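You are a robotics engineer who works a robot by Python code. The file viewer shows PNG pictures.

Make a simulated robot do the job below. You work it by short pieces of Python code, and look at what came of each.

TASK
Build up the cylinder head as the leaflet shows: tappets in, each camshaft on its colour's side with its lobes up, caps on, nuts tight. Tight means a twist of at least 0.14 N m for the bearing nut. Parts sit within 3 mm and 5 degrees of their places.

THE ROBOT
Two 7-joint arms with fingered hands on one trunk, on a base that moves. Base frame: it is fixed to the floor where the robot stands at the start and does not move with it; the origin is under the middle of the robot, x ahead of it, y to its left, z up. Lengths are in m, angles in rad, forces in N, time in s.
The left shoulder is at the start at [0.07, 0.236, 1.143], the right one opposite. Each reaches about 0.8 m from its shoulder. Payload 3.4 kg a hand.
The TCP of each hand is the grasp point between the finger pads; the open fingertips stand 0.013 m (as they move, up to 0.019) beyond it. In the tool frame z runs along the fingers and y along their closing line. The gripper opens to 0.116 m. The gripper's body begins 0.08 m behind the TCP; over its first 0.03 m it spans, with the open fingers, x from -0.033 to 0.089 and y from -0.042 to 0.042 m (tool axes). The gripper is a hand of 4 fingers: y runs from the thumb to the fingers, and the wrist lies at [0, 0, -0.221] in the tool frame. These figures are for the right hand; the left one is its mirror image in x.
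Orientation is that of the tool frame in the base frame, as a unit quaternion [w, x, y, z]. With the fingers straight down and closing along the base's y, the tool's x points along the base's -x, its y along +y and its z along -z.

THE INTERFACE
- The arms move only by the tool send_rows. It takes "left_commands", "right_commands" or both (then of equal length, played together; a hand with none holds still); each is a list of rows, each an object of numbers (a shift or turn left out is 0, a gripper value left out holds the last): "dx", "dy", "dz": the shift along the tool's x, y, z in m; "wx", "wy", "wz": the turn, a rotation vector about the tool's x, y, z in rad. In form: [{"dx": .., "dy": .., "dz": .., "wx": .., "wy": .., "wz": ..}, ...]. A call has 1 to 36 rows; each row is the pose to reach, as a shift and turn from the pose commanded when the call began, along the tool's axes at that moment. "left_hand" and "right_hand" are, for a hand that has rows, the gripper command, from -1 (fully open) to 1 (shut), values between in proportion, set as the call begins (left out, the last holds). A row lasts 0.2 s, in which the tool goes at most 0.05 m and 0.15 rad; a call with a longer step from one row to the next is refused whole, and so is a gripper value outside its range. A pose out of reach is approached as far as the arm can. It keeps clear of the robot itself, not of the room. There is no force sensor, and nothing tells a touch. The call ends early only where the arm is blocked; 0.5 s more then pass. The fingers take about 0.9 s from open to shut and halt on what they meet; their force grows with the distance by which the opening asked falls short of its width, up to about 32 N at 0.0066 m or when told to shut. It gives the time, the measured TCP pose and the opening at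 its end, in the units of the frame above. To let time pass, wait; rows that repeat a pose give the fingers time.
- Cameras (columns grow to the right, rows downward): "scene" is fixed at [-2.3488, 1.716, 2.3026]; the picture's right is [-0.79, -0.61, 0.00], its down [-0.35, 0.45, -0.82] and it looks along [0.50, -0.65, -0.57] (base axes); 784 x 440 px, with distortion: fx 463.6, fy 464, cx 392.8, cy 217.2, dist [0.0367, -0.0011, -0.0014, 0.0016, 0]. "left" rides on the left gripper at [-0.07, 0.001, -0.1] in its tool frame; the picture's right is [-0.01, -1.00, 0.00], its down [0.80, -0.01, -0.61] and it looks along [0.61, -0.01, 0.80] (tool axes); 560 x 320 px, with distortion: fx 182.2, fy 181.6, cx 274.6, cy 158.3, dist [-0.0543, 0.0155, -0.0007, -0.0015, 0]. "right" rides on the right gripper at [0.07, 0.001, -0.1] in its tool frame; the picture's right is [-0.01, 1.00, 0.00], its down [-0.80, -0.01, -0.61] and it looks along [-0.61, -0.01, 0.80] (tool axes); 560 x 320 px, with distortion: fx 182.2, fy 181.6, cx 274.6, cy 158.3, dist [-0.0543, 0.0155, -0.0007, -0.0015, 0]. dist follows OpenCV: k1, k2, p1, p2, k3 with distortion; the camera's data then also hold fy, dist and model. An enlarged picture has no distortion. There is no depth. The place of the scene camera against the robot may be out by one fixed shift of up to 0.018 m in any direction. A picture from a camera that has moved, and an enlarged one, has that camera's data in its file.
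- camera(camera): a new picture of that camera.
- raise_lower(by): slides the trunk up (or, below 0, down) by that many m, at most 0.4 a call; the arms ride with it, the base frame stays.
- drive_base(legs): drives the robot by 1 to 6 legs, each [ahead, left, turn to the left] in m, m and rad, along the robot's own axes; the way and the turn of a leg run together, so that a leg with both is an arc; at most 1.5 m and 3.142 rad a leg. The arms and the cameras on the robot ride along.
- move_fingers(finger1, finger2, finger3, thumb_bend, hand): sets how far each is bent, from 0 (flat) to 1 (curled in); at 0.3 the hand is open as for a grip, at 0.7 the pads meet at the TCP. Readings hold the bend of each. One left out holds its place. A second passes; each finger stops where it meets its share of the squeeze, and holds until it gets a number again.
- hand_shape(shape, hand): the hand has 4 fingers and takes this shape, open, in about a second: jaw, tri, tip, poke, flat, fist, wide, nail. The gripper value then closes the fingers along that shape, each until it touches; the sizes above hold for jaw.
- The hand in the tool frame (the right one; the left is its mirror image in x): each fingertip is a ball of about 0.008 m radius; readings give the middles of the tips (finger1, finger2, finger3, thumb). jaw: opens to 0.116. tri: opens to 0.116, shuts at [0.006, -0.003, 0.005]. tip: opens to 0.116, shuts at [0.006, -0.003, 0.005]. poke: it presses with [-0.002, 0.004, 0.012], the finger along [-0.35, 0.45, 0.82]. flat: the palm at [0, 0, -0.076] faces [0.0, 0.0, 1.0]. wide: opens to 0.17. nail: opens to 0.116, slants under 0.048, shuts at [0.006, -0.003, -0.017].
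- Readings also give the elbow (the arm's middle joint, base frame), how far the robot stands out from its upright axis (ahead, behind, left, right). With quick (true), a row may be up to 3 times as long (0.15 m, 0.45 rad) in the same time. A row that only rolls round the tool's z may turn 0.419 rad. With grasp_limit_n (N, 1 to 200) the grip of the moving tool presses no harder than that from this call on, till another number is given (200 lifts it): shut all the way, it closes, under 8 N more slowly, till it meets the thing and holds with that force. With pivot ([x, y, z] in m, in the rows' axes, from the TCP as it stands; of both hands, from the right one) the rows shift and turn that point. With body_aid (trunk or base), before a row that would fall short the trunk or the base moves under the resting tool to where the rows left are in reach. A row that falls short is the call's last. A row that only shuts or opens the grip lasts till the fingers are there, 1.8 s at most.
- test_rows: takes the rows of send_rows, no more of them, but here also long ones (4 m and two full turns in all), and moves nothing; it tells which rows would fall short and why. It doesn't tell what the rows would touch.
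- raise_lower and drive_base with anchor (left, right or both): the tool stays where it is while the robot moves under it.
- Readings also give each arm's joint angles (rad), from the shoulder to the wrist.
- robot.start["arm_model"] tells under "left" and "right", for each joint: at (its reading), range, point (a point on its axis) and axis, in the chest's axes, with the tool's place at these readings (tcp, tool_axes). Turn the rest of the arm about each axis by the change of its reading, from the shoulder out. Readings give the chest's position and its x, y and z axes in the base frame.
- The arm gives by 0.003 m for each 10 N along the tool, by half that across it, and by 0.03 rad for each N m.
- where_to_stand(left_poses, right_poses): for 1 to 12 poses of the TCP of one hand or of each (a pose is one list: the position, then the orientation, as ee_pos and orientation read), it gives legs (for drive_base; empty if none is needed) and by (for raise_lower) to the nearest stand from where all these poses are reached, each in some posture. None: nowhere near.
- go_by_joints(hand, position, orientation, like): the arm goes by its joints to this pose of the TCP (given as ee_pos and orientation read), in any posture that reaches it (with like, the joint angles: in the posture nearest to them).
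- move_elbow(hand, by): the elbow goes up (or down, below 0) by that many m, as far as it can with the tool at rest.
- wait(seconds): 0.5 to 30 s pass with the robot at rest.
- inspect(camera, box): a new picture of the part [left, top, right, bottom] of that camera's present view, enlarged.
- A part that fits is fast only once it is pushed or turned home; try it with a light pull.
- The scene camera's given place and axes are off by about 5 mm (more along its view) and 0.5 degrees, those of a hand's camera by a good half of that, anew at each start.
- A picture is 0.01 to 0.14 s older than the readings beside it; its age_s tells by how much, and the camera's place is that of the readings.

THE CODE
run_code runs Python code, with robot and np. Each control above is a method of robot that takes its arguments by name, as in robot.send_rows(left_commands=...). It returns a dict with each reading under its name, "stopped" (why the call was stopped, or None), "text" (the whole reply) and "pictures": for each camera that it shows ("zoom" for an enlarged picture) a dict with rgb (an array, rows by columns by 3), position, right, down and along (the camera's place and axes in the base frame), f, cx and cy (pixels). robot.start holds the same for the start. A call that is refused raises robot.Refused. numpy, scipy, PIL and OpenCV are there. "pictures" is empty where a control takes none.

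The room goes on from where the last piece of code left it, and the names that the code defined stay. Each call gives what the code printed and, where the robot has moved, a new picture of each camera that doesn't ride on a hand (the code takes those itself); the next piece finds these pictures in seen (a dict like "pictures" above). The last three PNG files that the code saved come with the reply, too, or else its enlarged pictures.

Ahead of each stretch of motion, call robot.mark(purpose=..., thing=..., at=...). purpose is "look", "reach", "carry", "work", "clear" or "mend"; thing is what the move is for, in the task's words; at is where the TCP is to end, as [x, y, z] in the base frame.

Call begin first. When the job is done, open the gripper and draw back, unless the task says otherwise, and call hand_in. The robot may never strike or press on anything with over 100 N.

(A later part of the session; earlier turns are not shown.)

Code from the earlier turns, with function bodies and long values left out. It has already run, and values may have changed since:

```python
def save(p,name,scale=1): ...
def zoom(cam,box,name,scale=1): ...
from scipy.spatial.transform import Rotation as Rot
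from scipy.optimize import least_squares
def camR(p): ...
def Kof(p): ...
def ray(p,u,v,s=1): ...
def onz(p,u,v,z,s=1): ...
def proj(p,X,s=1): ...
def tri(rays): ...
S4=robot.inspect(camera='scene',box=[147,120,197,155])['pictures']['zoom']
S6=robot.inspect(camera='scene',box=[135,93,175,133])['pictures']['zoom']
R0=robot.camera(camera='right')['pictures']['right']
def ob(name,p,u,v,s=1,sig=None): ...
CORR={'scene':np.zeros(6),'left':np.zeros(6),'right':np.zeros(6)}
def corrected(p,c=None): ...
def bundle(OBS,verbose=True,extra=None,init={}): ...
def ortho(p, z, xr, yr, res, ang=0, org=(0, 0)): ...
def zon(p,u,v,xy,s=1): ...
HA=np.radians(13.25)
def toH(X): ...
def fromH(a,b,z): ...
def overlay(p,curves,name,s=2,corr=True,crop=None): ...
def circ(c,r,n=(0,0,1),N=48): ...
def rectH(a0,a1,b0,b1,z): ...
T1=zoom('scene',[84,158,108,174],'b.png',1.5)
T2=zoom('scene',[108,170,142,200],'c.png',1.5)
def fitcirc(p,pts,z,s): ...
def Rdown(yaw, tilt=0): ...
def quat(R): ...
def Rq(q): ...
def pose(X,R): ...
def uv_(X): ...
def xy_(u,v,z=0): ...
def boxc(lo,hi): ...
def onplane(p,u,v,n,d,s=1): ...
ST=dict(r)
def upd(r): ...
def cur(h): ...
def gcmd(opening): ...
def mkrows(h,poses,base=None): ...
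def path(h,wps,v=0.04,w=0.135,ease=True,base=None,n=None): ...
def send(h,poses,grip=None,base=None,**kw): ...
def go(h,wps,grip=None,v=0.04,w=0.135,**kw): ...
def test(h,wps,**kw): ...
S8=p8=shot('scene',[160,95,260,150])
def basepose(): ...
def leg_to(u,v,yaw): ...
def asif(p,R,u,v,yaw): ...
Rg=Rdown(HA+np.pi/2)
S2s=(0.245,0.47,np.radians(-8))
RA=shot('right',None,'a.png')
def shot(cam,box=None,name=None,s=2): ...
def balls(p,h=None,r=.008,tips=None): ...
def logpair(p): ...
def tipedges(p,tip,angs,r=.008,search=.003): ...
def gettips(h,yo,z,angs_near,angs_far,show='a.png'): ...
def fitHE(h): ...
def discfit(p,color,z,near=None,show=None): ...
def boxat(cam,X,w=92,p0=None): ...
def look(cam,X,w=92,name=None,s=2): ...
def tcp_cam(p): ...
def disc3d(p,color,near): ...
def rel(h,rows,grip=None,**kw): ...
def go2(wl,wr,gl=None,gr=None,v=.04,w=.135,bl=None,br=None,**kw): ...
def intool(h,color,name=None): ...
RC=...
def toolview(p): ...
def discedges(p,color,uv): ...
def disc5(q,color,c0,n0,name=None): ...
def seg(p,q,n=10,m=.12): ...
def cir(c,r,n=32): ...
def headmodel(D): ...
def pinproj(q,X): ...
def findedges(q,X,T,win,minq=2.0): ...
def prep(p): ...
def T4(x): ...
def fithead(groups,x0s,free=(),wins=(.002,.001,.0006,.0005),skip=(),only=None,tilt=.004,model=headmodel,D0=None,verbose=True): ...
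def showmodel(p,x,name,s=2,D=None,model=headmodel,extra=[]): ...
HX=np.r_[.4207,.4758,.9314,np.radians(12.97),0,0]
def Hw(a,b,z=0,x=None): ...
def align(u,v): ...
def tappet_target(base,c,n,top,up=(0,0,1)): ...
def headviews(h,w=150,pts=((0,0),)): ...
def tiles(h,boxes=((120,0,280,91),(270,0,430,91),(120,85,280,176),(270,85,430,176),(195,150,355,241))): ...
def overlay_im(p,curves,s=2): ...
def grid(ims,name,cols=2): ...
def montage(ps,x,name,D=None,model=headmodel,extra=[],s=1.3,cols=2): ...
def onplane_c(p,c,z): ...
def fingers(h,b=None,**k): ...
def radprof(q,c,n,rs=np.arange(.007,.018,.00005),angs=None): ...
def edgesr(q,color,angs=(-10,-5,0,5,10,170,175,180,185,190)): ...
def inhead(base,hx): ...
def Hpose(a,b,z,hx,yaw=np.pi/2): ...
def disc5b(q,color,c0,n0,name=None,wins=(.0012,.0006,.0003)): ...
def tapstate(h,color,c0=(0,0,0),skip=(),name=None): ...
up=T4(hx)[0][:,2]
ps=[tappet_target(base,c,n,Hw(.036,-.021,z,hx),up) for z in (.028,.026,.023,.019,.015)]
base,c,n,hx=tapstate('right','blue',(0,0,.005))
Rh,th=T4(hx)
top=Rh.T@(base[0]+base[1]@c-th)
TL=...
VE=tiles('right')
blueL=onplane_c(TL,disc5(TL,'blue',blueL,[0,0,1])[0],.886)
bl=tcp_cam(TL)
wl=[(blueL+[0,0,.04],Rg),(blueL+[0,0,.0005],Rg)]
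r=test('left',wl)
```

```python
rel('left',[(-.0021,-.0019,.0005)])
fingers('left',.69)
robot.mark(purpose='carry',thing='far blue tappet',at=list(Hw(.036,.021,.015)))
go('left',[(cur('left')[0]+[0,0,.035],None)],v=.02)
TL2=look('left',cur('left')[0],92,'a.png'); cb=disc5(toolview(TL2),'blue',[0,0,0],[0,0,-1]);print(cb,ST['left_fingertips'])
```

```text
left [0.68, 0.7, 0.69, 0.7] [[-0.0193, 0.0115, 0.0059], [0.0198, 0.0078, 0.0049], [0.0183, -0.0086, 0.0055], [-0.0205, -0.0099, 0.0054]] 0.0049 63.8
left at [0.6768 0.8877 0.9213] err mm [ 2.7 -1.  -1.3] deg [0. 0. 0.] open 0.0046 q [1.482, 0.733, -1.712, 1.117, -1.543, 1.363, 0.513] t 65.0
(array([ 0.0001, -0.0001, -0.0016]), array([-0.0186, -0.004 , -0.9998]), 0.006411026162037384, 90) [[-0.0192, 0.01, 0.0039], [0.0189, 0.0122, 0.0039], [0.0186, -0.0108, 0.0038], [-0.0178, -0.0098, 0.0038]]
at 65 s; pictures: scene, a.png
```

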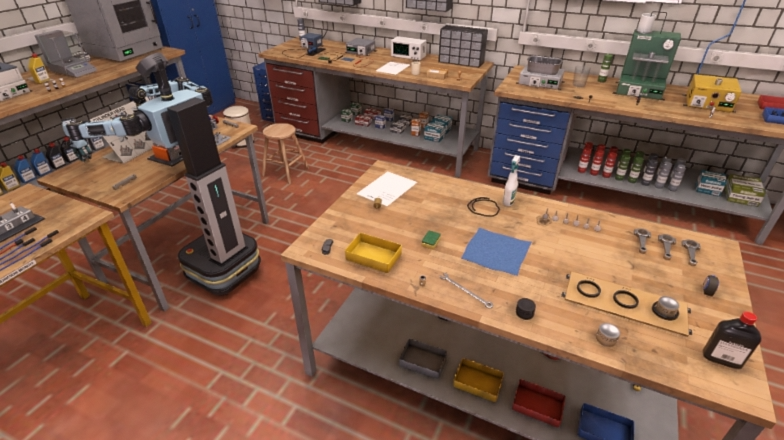

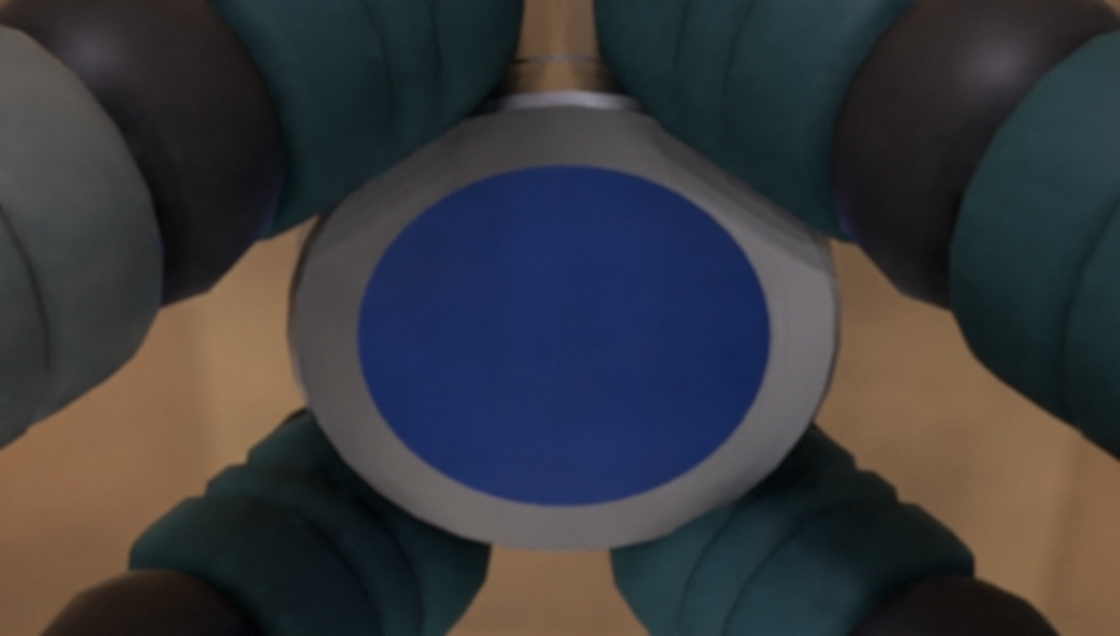

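```python
S3s=(0.12,0.31,0.)
hl2=asif(Hw(.036,.021,.12),Rg,*S3s); hr2=asif(xy_(.615,-.02,1.06),Rg,*S3s)
print(uv_(hl2[0]),uv_(hr2[0]),uv_(cur('right')[0]))
wl=[(xy_(.78,.705,1.0),Rg),(xy_(.705,.66,1.04),Rg),hl2]; wr=[hr2]
r=test('right',wr);r2=test('left',wl)
if 'every row' in r['text'] and 'every row' in r2['text']:
    go2(wl,wr,gr=gcmd(.07))
    upd(robot.drive_base(legs=[leg_to(*S3s)])); print(uv_([*basepose()[:2],0]),np.degrees(basepose()[2]-HA),ST['time_s'])
    base,c,n,hx=tapstate('left','blue',name='a.png')
    RF=shot('right',None,'b.png')
```

```text
[0.6884 0.4907 1.0514] [0.6949 0.0788 1.06  ] [0.5855 0.4315 1.0563]
every row is in reach
right fingertips at the last pose, as now bent (base frame): [[0.636, 0.214, 1.055], [0.633, 0.252, 1.055], [0.678, 0.257, 1.055], [0.682, 0.22, 1.055]]
every row is in reach
left fingertips at the last pose, as now bent (base frame): [[0.544, 0.654, 1.046], [0.546, 0.616, 1.045], [0.569, 0.618, 1.046], [0.563, 0.655, 1.046]]
left at [0.5565 0.637  1.0494] err mm [-1.1  1.6 -2. ] deg [ 0.09 -0.24  0.11] open 0.011 q [1.742, 0.565, -1.623, 1.841, -1.431, 1.569, 1.271] t 68.8
right at [0.6574 0.2357 1.0607] err mm [-1.  -0.3  0.7] deg [-0.09  0.24 -0.14] open 0.0713 q [1.515, 1.086, -1.332, 1.646, -1.585, 1.765, 0.562] t 68.8
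[0.118  0.3124 0.    ] 0.15721240606126474 71.1
Traceback (most recent call last):
  File "code63", line 10, in <module>
    base,c,n,hx=tapstate('left','blue',name='a.png')
                ~~~~~~~~^^^^^^^^^^^^^^^^^^^^^^^^^^^^
  File "code58", line 4, in tapstate
    c,n,e,k=disc5(q,color,c0,[0,0,-1]); c,n,e,k=disc5b(q,color,c,n)
                                                ~~~~~~^^^^^^^^^^^^^
  File "code57", line 9, in disc5b
    s=least_squares(lambda x:((pinproj(qq,curve(x)[0][idx])[0]-uv)*nn).sum(1)/.3,x,loss='cauchy',x_scale=[.001]*3+[.02]*2); x=s.x
  File "code57", line 9, in <lambda>
    s=least_squares(lambda x:((pinproj(qq,curve(x)[0][idx])[0]-uv)*nn).sum(1)/.3,x,loss='cauchy',x_scale=[.001]*3+[.02]*2); x=s.x
                               ~~~~~~~~~~~~~~~~~~~~~~~~~~~~~~~^~~
ValueError: operands could not be broadcast together with shapes (0,2) (0,)
at 71 s; pictures: scene, 355_zoom.png
```

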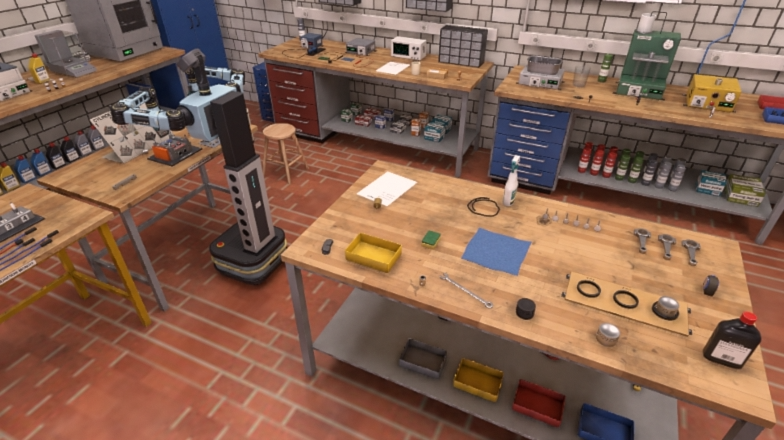

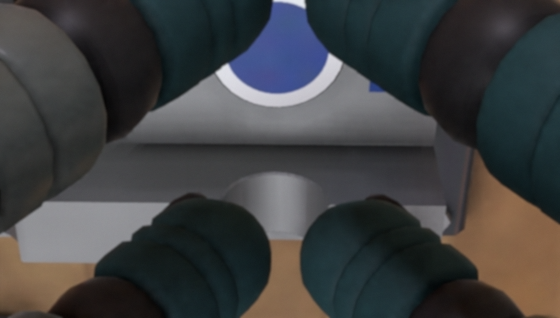

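```python
print(ST['left_fingertips'],ST['left_bend'])
p=shot('left',None,'a.png');p=shot('scene',[30,90,260,220],'b.png',1.9);p=shot('right',None,'c.png')
```

```text
[[-0.0198, 0.0101, 0.0052], [0.0187, 0.0097, 0.0053], [0.019, -0.0107, 0.0049], [-0.0175, -0.0088, 0.0041]] [0.69, 0.69, 0.69, 0.69]
at 71 s; pictures: a.png, b.png, c.png
```

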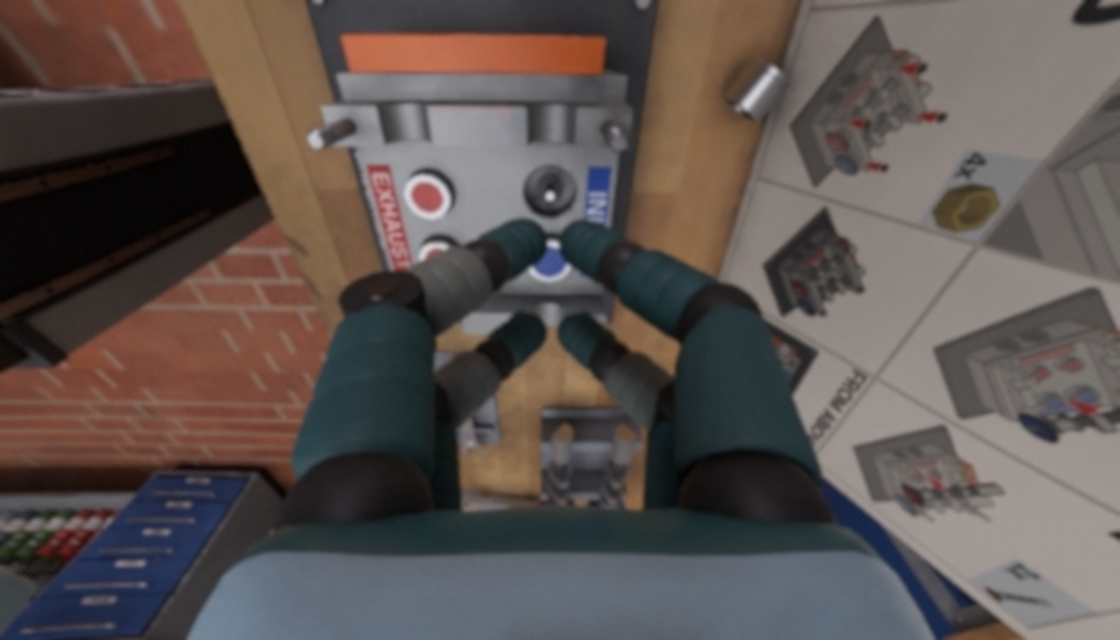

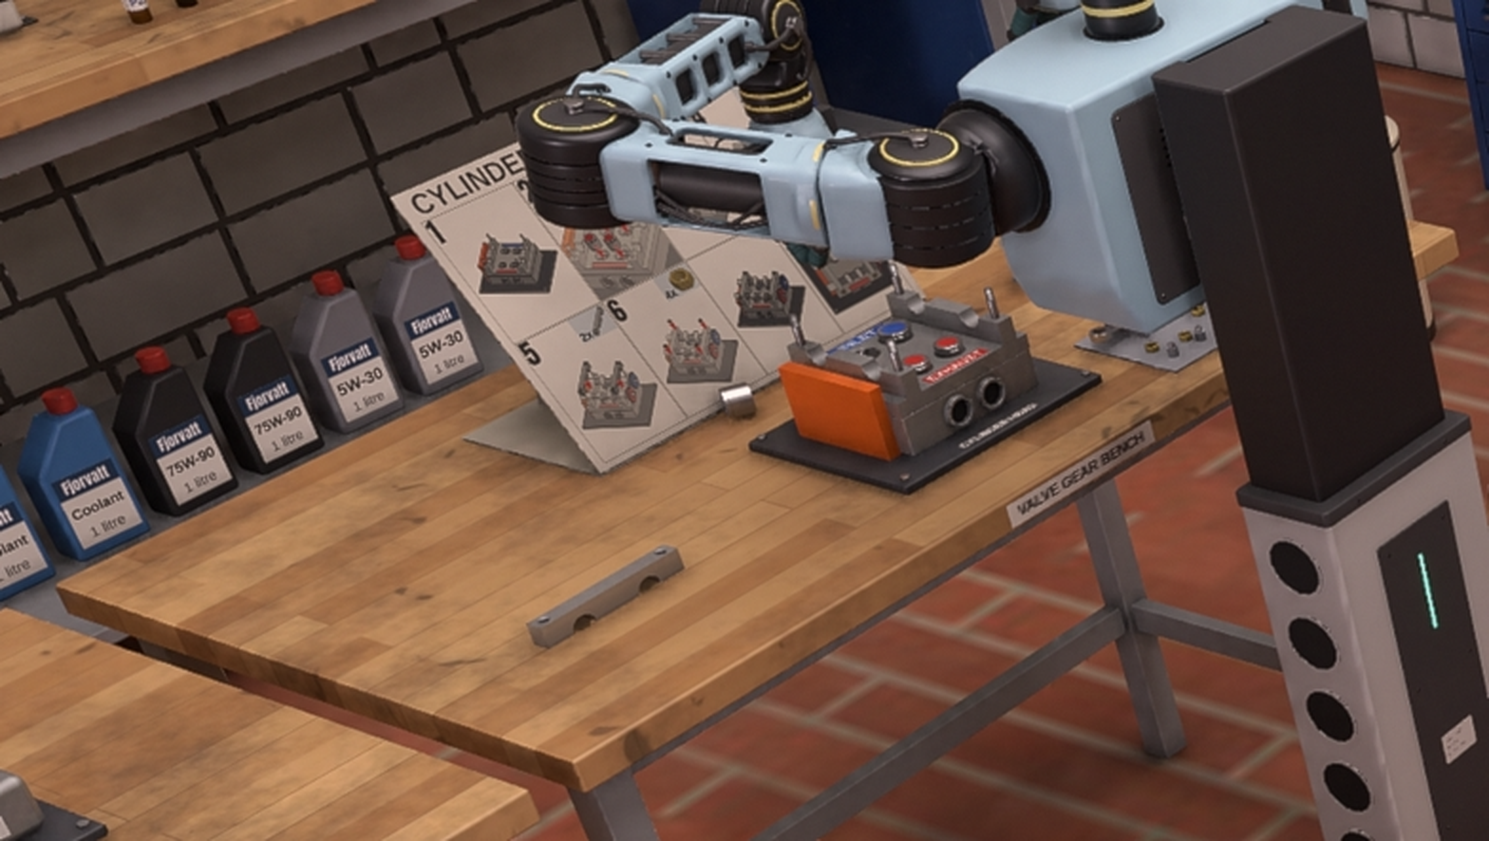

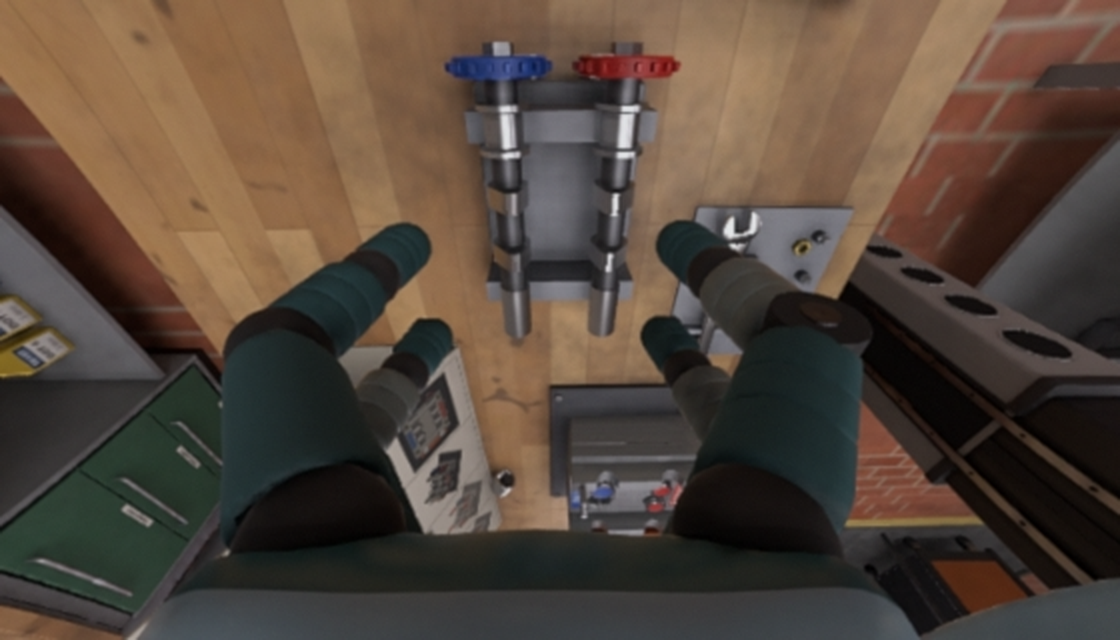

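```python
p=shot('left'); g=onz(corrected(p),757,90,.876,2);print(g,uv_(g))
D1=look('left',g,92,'a.png',2.5); D2=look('scene',g,30,'b.png',1.6); D3=look('right',g,92,'c.png',2.5)
```

```text
[0.5724 0.5851 0.876 ] [0.6913 0.4383 0.876 ]
at 71 s; pictures: a.png, b.png, c.png
```

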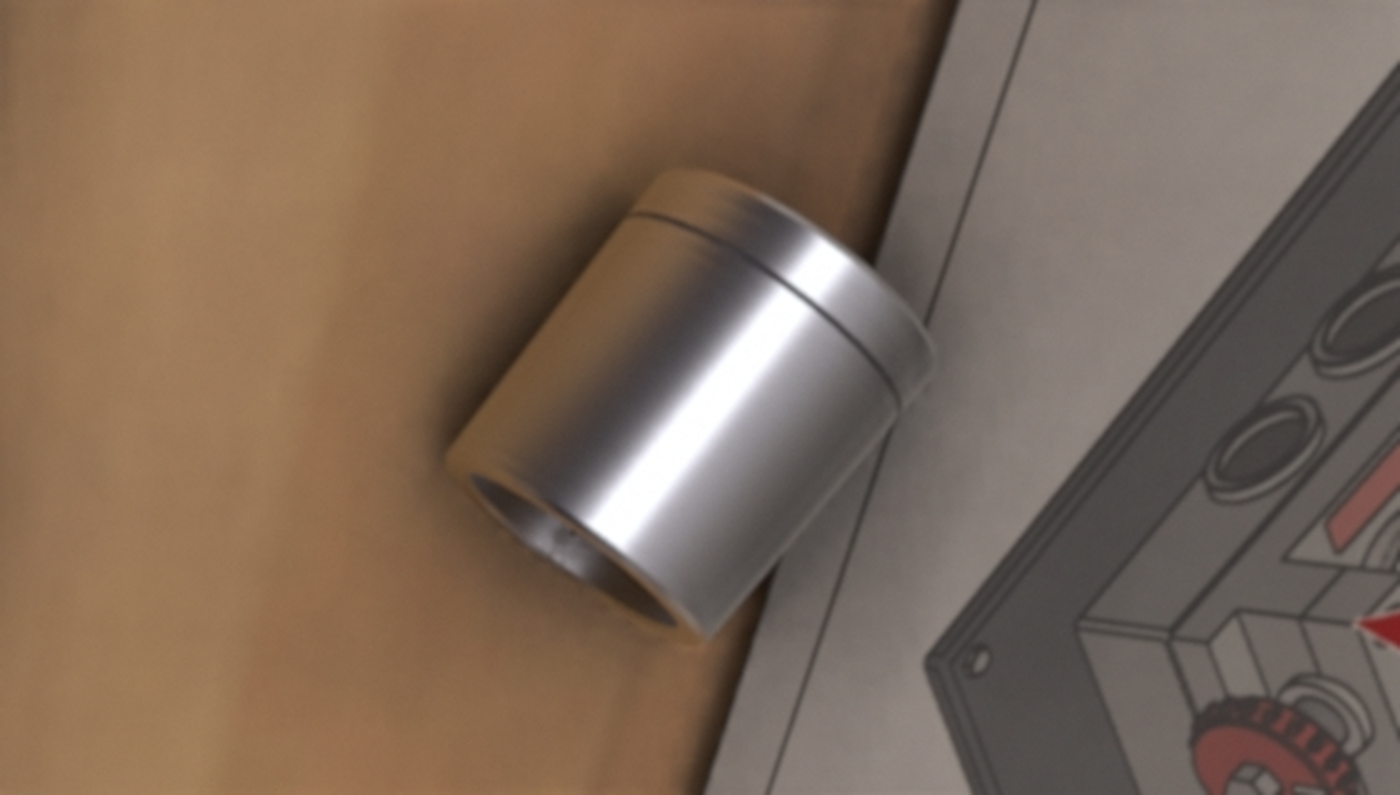

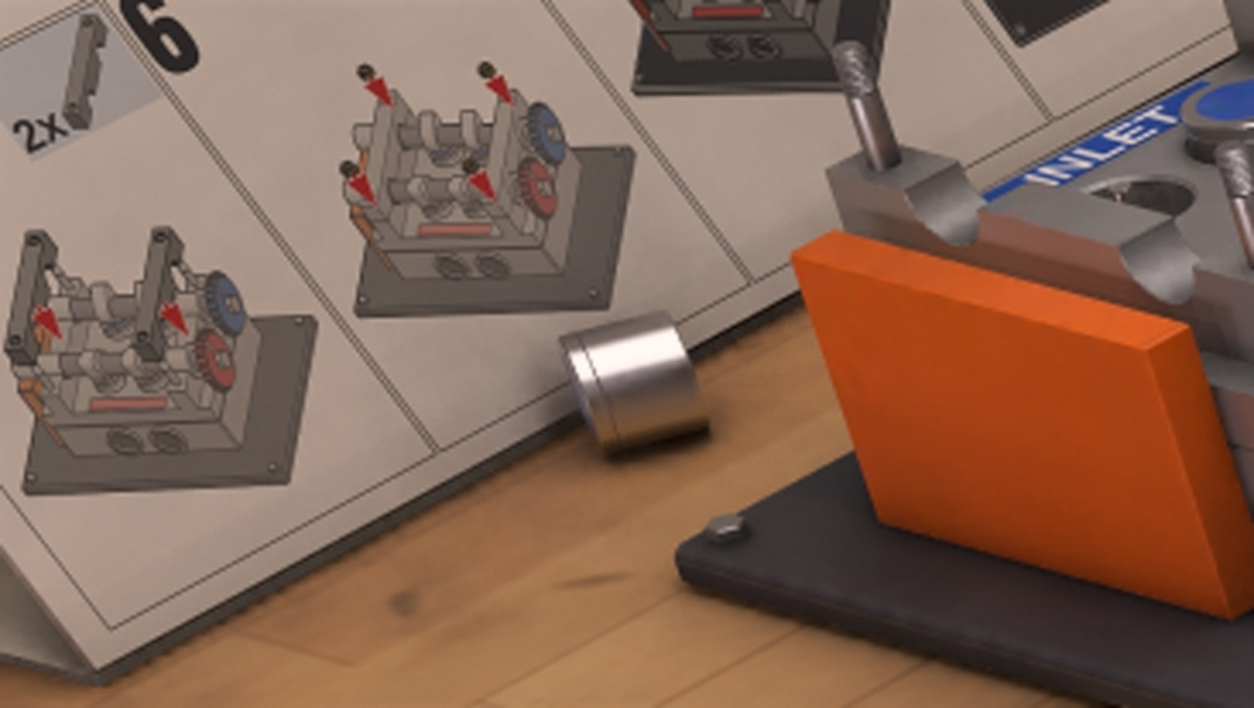

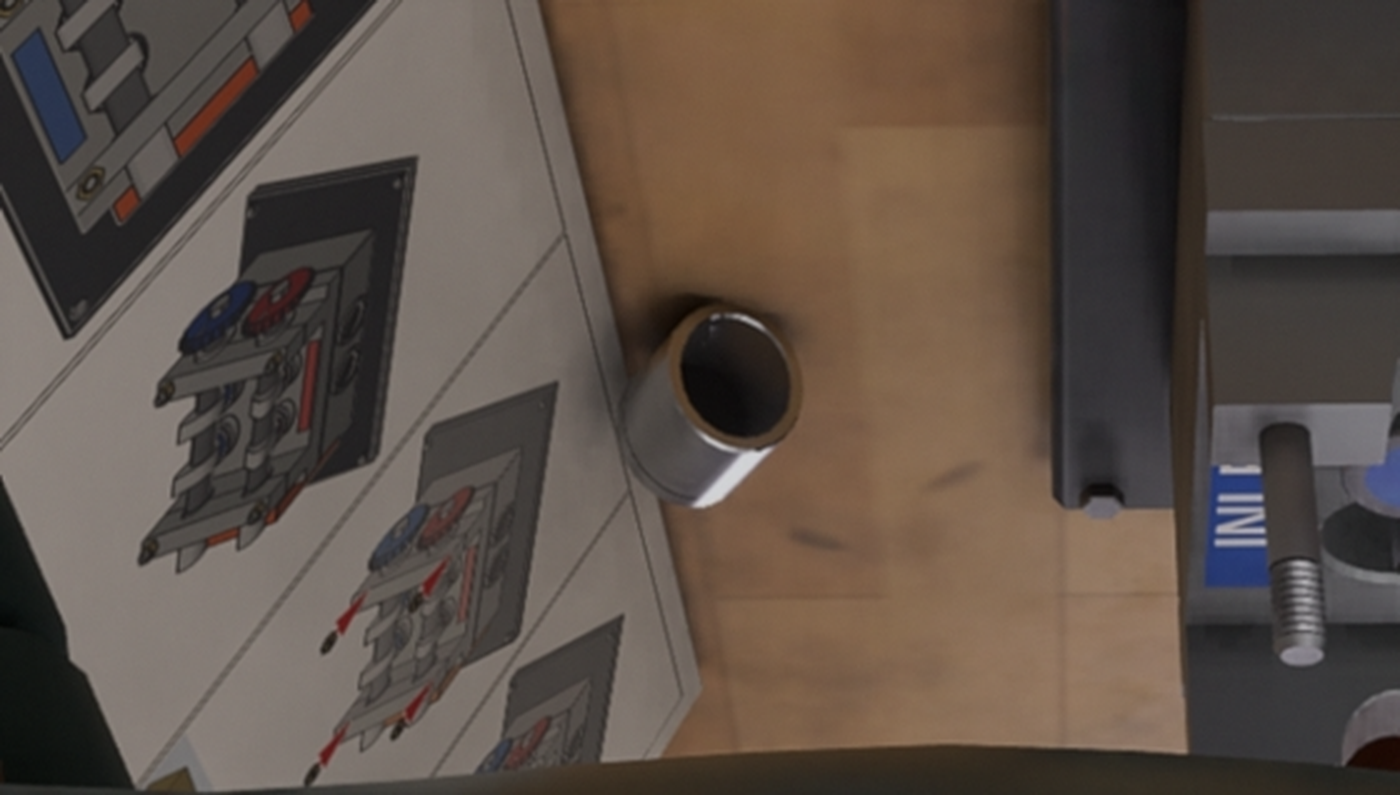

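```python
# bring the scene camera into the frame of the hand cameras, by the head and the tappets' first places
OB2=[(S4,1.7,(283,397),Hw(.064,.062,.0565)),(S4,1.7,(610,231),Hw(.064,-.062,.0565)),(S4,1.7,(603,481),Hw(-.064,.062,.0565)),(S4,1.7,(929,310),Hw(-.064,-.062,.0565)),
     (T2,1,(336.2,302.26),np.array([.2132,.9161,.8864])),(T1,1,(262.9,176.47),np.array([.6771,.8859,.886])),(S6,1.5,(744,431),np.array([.9191,.249,.886])),(S8,1.7,(688,289),np.array([.7012,-.0003,.886]))]
def f(c): return np.r_[np.concatenate([(proj(corrected(p,c),X,s)[0]-uv)/s/p['f']*3.3/.0008 for p,s,uv,X in OB2]),c/np.array([.012]*3+[.009]*3)]
s=least_squares(f,CORR['scene'],x_scale=.001);print(s.x,np.round(s.fun*.8,1));CORR['scene']=s.x
VL=tiles('left'); xl,_=fithead([VL],[HX],wins=(.004,.002,.001,.0005)); print((xl[0]-HX)[:3]*1000)
VR=[look('right',Hw(0,0,.02),120)]; xr,_=fithead([VR],[HX],wins=(.004,.002,.001)); print((xr[0]-HX)[:3]*1000)
ZT=.8602
def cylcurves(c,yaw,R=.0155,L=.026):
    ax=xy_(np.sin(yaw),np.cos(yaw)); return [circ(c+ax*L/2,R,ax),circ(c-ax*L/2,R,ax),circ(c+ax*(L/2-.004),R,ax)]
c0=xy_(.6915,.4385,ZT+.0155)
grid([overlay_im(p,cylcurves(c0,np.radians(28)),s)[:600,:1100] for p,s in((D1,2),(D2,1.43),(D3,2))],'a.png')
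# leaflet: the crossing of its lower frame line with a panel line, seen by three cameras
print(uv_(tri([ray(corrected(D2),751,284,1.6),ray(corrected(D3),565,235,2.5)])[0]),uv_(tri([ray(corrected(D2),438,452,1.6),ray(corrected(D3),630,491,2.5)])[0]))
print(uv_(tri([ray(corrected(D1),926,660,2.5),ray(corrected(D3),557,382,2.5),ray(corrected(D2),609,308,1.6)])[0]))
print([uv_(onz(corrected(D1),*a,ZT+.003,2.5)) for a in [(958,2),(705,793)]])
```

```text
[-0.0022 -0.      0.0051 -0.0134 -0.0041 -0.0032] [-1.6 -0.1 -0.5 -0.6 -0.1  0.4 -0.4 -0.2  0.8  0.5  1.1 -1.1 -2.2  0.7  2.9  0.4 -0.1 -0.   0.3 -1.2 -0.4 -0.3]
pose [0.4216 0.4742 0.9302] yaw 12.75 tilt [-0.49  0.13] sd mm [0.02 0.02 0.05]
edges 426 inliers 411 med px 0.25
[ 0.9059 -1.5742 -1.2205]
pose [0.4203 0.4748 0.933 ] yaw 12.94 tilt [0.19 0.11] sd mm [0.08 0.2  0.1 ]
edges 262 inliers 222 med px 0.2
[-0.4012 -0.9841  1.635 ]
[0.7124 0.3838 0.8734] [0.7103 0.4839 0.8739]
[0.7173 0.4197 0.8834]
[array([0.7101, 0.468 , 0.8632]), array([0.7116, 0.4025, 0.8632])]
at 71 s; pictures: none, as the robot has not moved
```

View /workdir/runs/start0/a.png

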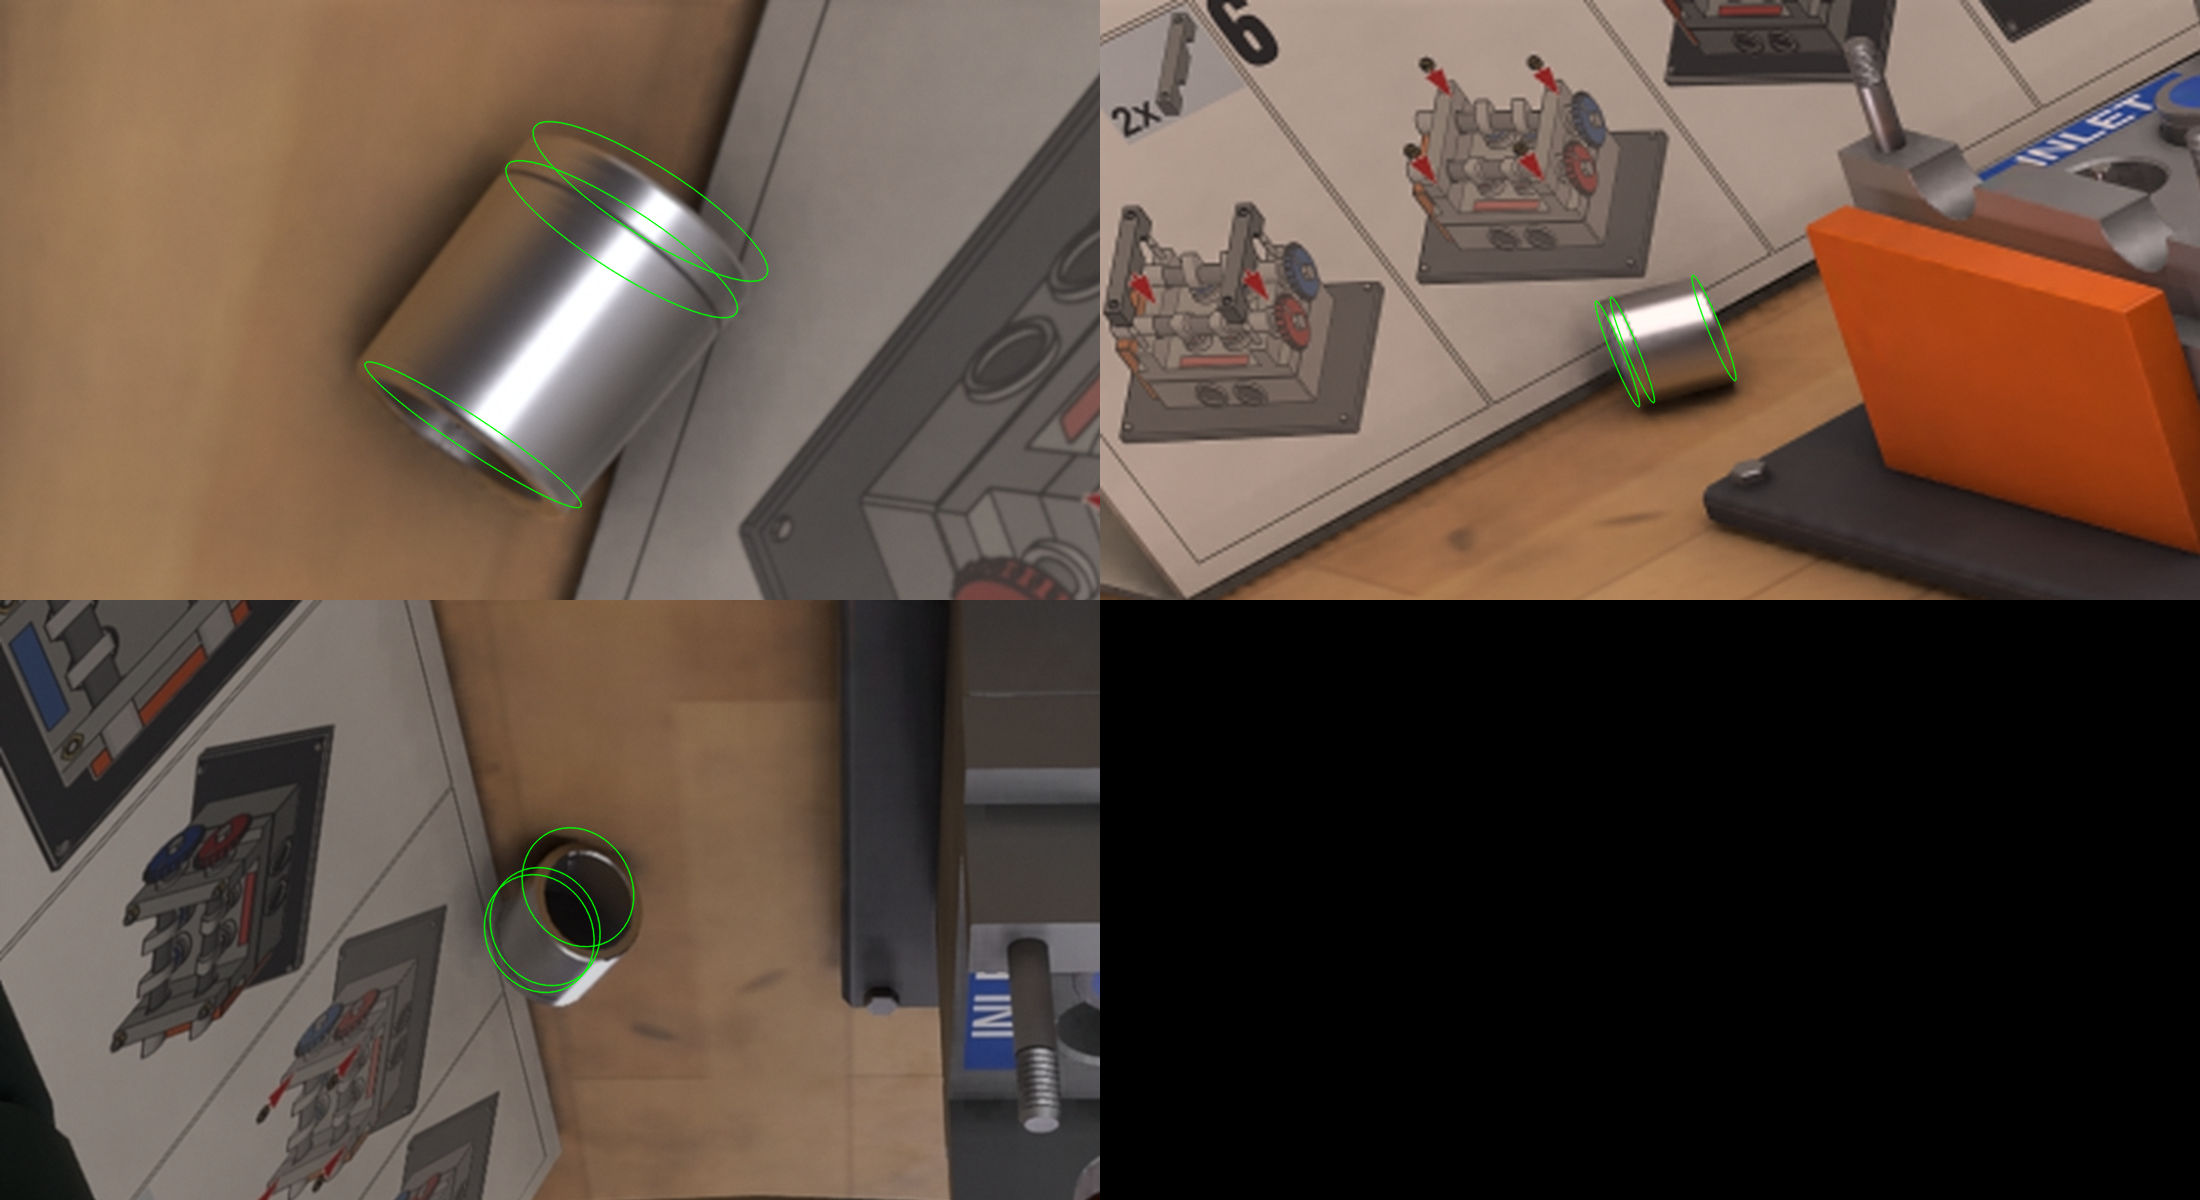

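```python
def fingerjoints(p,uvs,s=2):
    q=toolview(p); out=[]
    for u,v in uvs:
        o,r=ray(q,u,v,s); x=.019*np.sign(o[0]); out.append(np.round(o+r*(x-o[0])/r[0],4)[1:])
    return out
print('.116',fingerjoints(R0,[(780,278),(818,318),(765,505)]))
print('.05',fingerjoints(RA,[(684,268),(795,322),(760,505)]))
print('.0',fingerjoints(RC,[(598,268),(705,305),(745,505)]))
```

```text
.116 [array([ 0.0646, -0.0158]), array([ 0.0645, -0.0339]), array([ 0.0316, -0.0764])]
.05 [array([ 0.0395, -0.0102]), array([ 0.0581, -0.0353]), array([ 0.0309, -0.0764])]
.0 [array([ 0.0152, -0.01  ]), array([ 0.0393, -0.0283]), array([ 0.0287, -0.0763])]
at 71 s; pictures: none, as the robot has not moved
```

```python
def handspheres(h,ys):
    """ys: ball offsets for finger1, finger2, finger3, thumb"""
    sx=1 if h=='right' else -1; S=[]
    for (x,sg,nm),yb in zip(((.019,1,'f1'),(-.019,1,'f2'),(-.019,-1,'f3'),(.019,-1,'th')),ys):
        J=[((yb,.005),.008),((yb+.007+.15*(.033-yb)-(.004 if yb>.055 else 0),-.011),.0095),((min(.029+.42*yb,.052),-.047),.0135),((.028,-.08),.014)]
        for k,((a,ra),(b,rb)) in enumerate(zip(J[:-1],J[1:])):
            for t in np.linspace(0,1,6): S.append((sx*x,sg*(a[0]+t*(b[0]-a[0])),a[1]+t*(b[1]-a[1]),ra+t*(rb-ra),nm+'_%d'%k))
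    for x in np.linspace(-.025,.025,5):
        for y in np.linspace(-.034,.034,6):
            for z in (-.088,-.1,-.115,-.13): S.append((x,y,z,.009,'palm'))
    for y in (-.012,.012):
        for x in (.06,.08):
            for z in (-.093,-.11,-.125): S.append((sx*x,y,z,.011,'camera'))
    for z in (-.1,-.12,-.14): S.append((-sx*.036,0,z,.013,'backbox'))
    for z in (-.16,-.19,-.221): S.append((0,0,z,.048,'wrist'))
    return np.array([s[:4] for s in S]),[s[4] for s in S]
def sdbox(P,lo,hi):
    d=np.maximum(np.array(lo)-P,P-np.array(hi)); return np.linalg.norm(np.maximum(d,0),axis=1)+np.minimum(d.max(1),0)
def sdcyl(P,c,r,ax,l0,l1):
    ax=np.array(ax,float);d=P-np.array(c);s=d@ax;rr=np.linalg.norm(d-np.outer(s,ax),axis=1)-r;ss=np.maximum(l0-s,s-l1)
    return np.hypot(np.maximum(rr,0),np.maximum(ss,0))+np.minimum(np.maximum(rr,ss),0)
EXTRA={}
def obstacles(P):
    Rh,th=T4(HX); Q=(P-th)@Rh; U=np.array([uv_(p) for p in P]); O={}
    O['bench']=P[:,2]-ZT; O['plate']=sdbox(Q,(-.1,-.125,-.08),(.1,.135,-.06)); O['body']=sdbox(Q,(-.075,-.083,-.07),(.075,.083,0))
    O['wallL']=sdbox(Q,(-.075,.053,0),(.075,.071,.0245));O['wallR']=sdbox(Q,(-.075,-.071,0),(.075,-.053,.0245));O['orange']=sdbox(Q,(-.06,.085,-.07),(.06,.1,.018))
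    O['stud']=np.min([sdcyl(Q,(a,b,0),.004,(0,0,1),0,.0565) for a in(-.064,.064) for b in(-.062,.062)],0)
    d=((.7112-.021*(U[:,1]-.434)+.6*(U[:,2]-.8736))-U[:,0])*.857
    out=np.maximum(np.maximum(.165-U[:,1],U[:,1]-.597),U[:,2]-1.122); O['leaflet']=np.where(out>0,np.hypot(np.maximum(d,0),out),d)
    for k,f in EXTRA.items(): O[k]=f(P,Q)
    return O
def clear(h,poses,ys,top=6,ignore=()):
    S,N=handspheres(h,ys); best={}
    for i,(p,R) in enumerate(poses):
        O=obstacles(S[:,:3]@R.T+p)
        for k,d in O.items():
            if k in ignore: continue
            d=d-S[:,3];j=int(np.argmin(d))
            if k not in best or d[j]<best[k][0]: best[k]=(d[j],N[j],i)
    print('clear mm:',[(k,round(float(v[0])*1000,1),v[1],v[2]) for k,v in sorted(best.items(),key=lambda a:a[1][0])[:top]])
def lyingmodel(x):
    c=x[:3];ax=xy_(np.sin(x[3]),np.cos(x[3]));return c,ax
cL=xy_(.6905,.4378,ZT+.0155); yawL=np.radians(29.5)
def pinchpose(c,yaw,rho,dev,s_off=0,back=0):
    ax=xy_(np.sin(yaw),np.cos(yaw)); e=xy_(np.cos(yaw),-np.sin(yaw)); z=np.sin(rho)*e-np.cos(rho)*np.array([0,0,1.]); R=np.array([ax,np.cross(z,ax),z]).T
    return c+ax*s_off-R@np.array([.019,0,.005+.0235*np.sin(dev)+back]),R
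for rho,dev in ((15,12),(15,8),(20,8),(20,5)):
    P_=pinchpose(cL,yawL,np.radians(rho),np.radians(dev),-.002); print(rho,dev,uv_(P_[0])); clear('left',[P_],[.026]*4)
hv=pinchpose(cL,yawL,np.radians(17),np.radians(9),-.002,.04)
wl=[(xy_(.60,.40,1.05),Rdown(HA)),(xy_(.645,.425,1.01),Rdown(HA-np.radians(90))),hv]
ps=path('left',wl);print(len(ps)); clear('left',ps,[.026]*4); test('left',wl)
```

```text
15 12 [0.6779 0.4208 0.8852]
clear mm: [('leaflet', -0.1, 'f2_0', 0), ('bench', 5.5, 'f3_0', 0), ('plate', 14.9, 'th_0', 0), ('wallL', 15.0, 'palm', 0), ('stud', 15.3, 'palm', 0), ('body', 17.1, 'th_1', 0)]
15 8 [0.6783 0.4206 0.8837]
clear mm: [('leaflet', -1.2, 'f2_0', 0), ('bench', 3.9, 'f3_0', 0), ('plate', 14.2, 'th_0', 0), ('wallL', 15.1, 'palm', 0), ('stud', 15.7, 'palm', 0), ('body', 17.4, 'th_1', 0)]
20 8 [0.6777 0.4209 0.8835]
clear mm: [('leaflet', 0.6, 'f2_0', 0), ('bench', 1.7, 'f3_0', 0), ('stud', 6.4, 'palm', 0), ('wallL', 8.1, 'palm', 0), ('plate', 11.8, 'th_0', 0), ('body', 14.1, 'th_2', 0)]
20 5 [0.6781 0.4207 0.8823]
clear mm: [('leaflet', -0.3, 'f2_0', 0), ('bench', 0.5, 'f3_0', 0), ('stud', 6.2, 'palm', 0), ('wallL', 7.8, 'palm', 0), ('plate', 11.6, 'th_0', 0), ('body', 14.5, 'th_2', 0)]
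29
clear mm: [('wallL', 5.8, 'th_1', 28), ('stud', 9.1, 'th_1', 26), ('body', 15.4, 'th_1', 28), ('orange', 24.7, 'th_1', 28), ('leaflet', 28.1, 'f2_0', 28), ('plate', 35.0, 'th_0', 28)]
left hand would fall short: row 24, 25, 26, 27, 28, 29 (row 24: joint 3, 7 at its end (1 is at the shoulder); short by 0.003 m and 0.768 rad; another posture of the arm reaches the last pose; with body_aid the robot looks for a place from which the rows are in reach)
left fingertips at the last pose, as now bent (base frame): [[0.557, 0.545, 0.92], [0.568, 0.582, 0.92], [0.549, 0.587, 0.914], [0.54, 0.552, 0.915]]
at 71 s; pictures: scene
```

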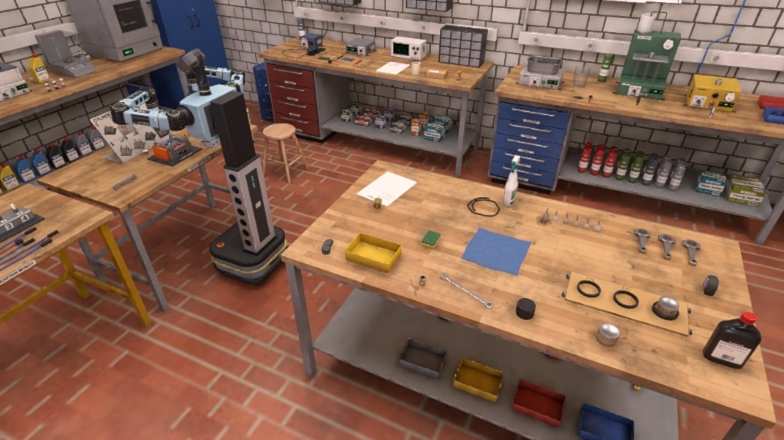

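```python
def mkrows(h,poses,base=None):
    p0,R0=base if base is not None else cur(h); rows=[]; prev=np.zeros(3)
    for p,R in poses:
        d=R0.T@(np.array(p)-p0); w=Rot.from_matrix(R0.T@R).as_rotvec(); m=np.linalg.norm(w)
        if m>1e-6:
            w2=w*(1-2*np.pi/m)
            if np.linalg.norm(w2-prev)<np.linalg.norm(w-prev): w=w2
        prev=w
        rows.append(dict(dx=float(d[0]),dy=float(d[1]),dz=float(d[2]),wx=float(w[0]),wy=float(w[1]),wz=float(w[2])))
    return rows
RHO,DEV=np.radians(16),np.radians(12)
hv=pinchpose(cL,yawL,RHO,DEV,-.004,.028)
wl=[(xy_(.61,.40,1.05),Rdown(HA)),(xy_(.675,.42,.99),Rdown(HA-np.radians(95))),(hv[0]+[0,0,.025]+xy_(.003,0),hv[1]),hv]
ps=path('left',wl);print(len(ps)); clear('left',ps,[.0255]*4); test('left',wl); print(ST['left_joint angles'])
```

```text
30
clear mm: [('wallL', 8.9, 'th_1', 29), ('stud', 12.4, 'palm', 29), ('body', 13.4, 'th_1', 29), ('leaflet', 21.0, 'f2_0', 29), ('plate', 28.2, 'th_0', 29), ('orange', 28.7, 'th_1', 29)]
every row is in reach
left fingertips at the last pose, as now bent (base frame): [[0.56, 0.542, 0.91], [0.571, 0.579, 0.91], [0.552, 0.584, 0.904], [0.543, 0.548, 0.905]]
[1.742, 0.565, -1.621, 1.843, -1.429, 1.569, 1.271]
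at 71 s; pictures: scene
```

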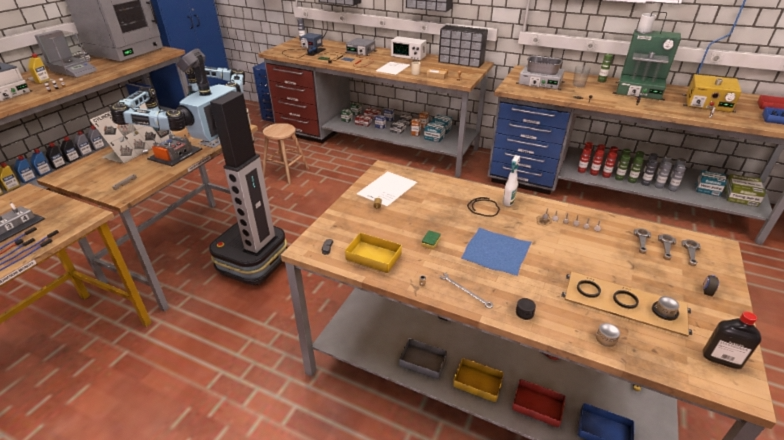

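```python
robot.mark(purpose='mend',thing='fallen blue tappet',at=list(pinchpose(cL,yawL,RHO,DEV,-.004)[0]))
base=tcp_cam(shot('left')); ps=path('left',wl,base=base); send('left',ps,grip=gcmd(.035),base=base,grasp_limit_n=10)
D4=look('left',cL,130); print(tcp_cam(D4)[0]-hv[0],ST['left_joint angles'],ST['left_fingertips'])
overlay(D4,cylcurves(cL,yawL),'a.png',2.5); p=shot('left',None,'b.png'); D5=look('scene',cL,50,'c.png',1.6)
```

```text
[-0.004  -0.0005  0.001 ] [1.436, 0.623, -1.695, 1.597, -1.827, 1.129, -2.625] [[-0.0194, 0.026, 0.0057], [0.019, 0.0259, 0.0052], [0.0197, -0.0265, 0.0051], [-0.0185, -0.0254, 0.0051]]
at 78 s; pictures: scene, a.png, b.png, c.png
```

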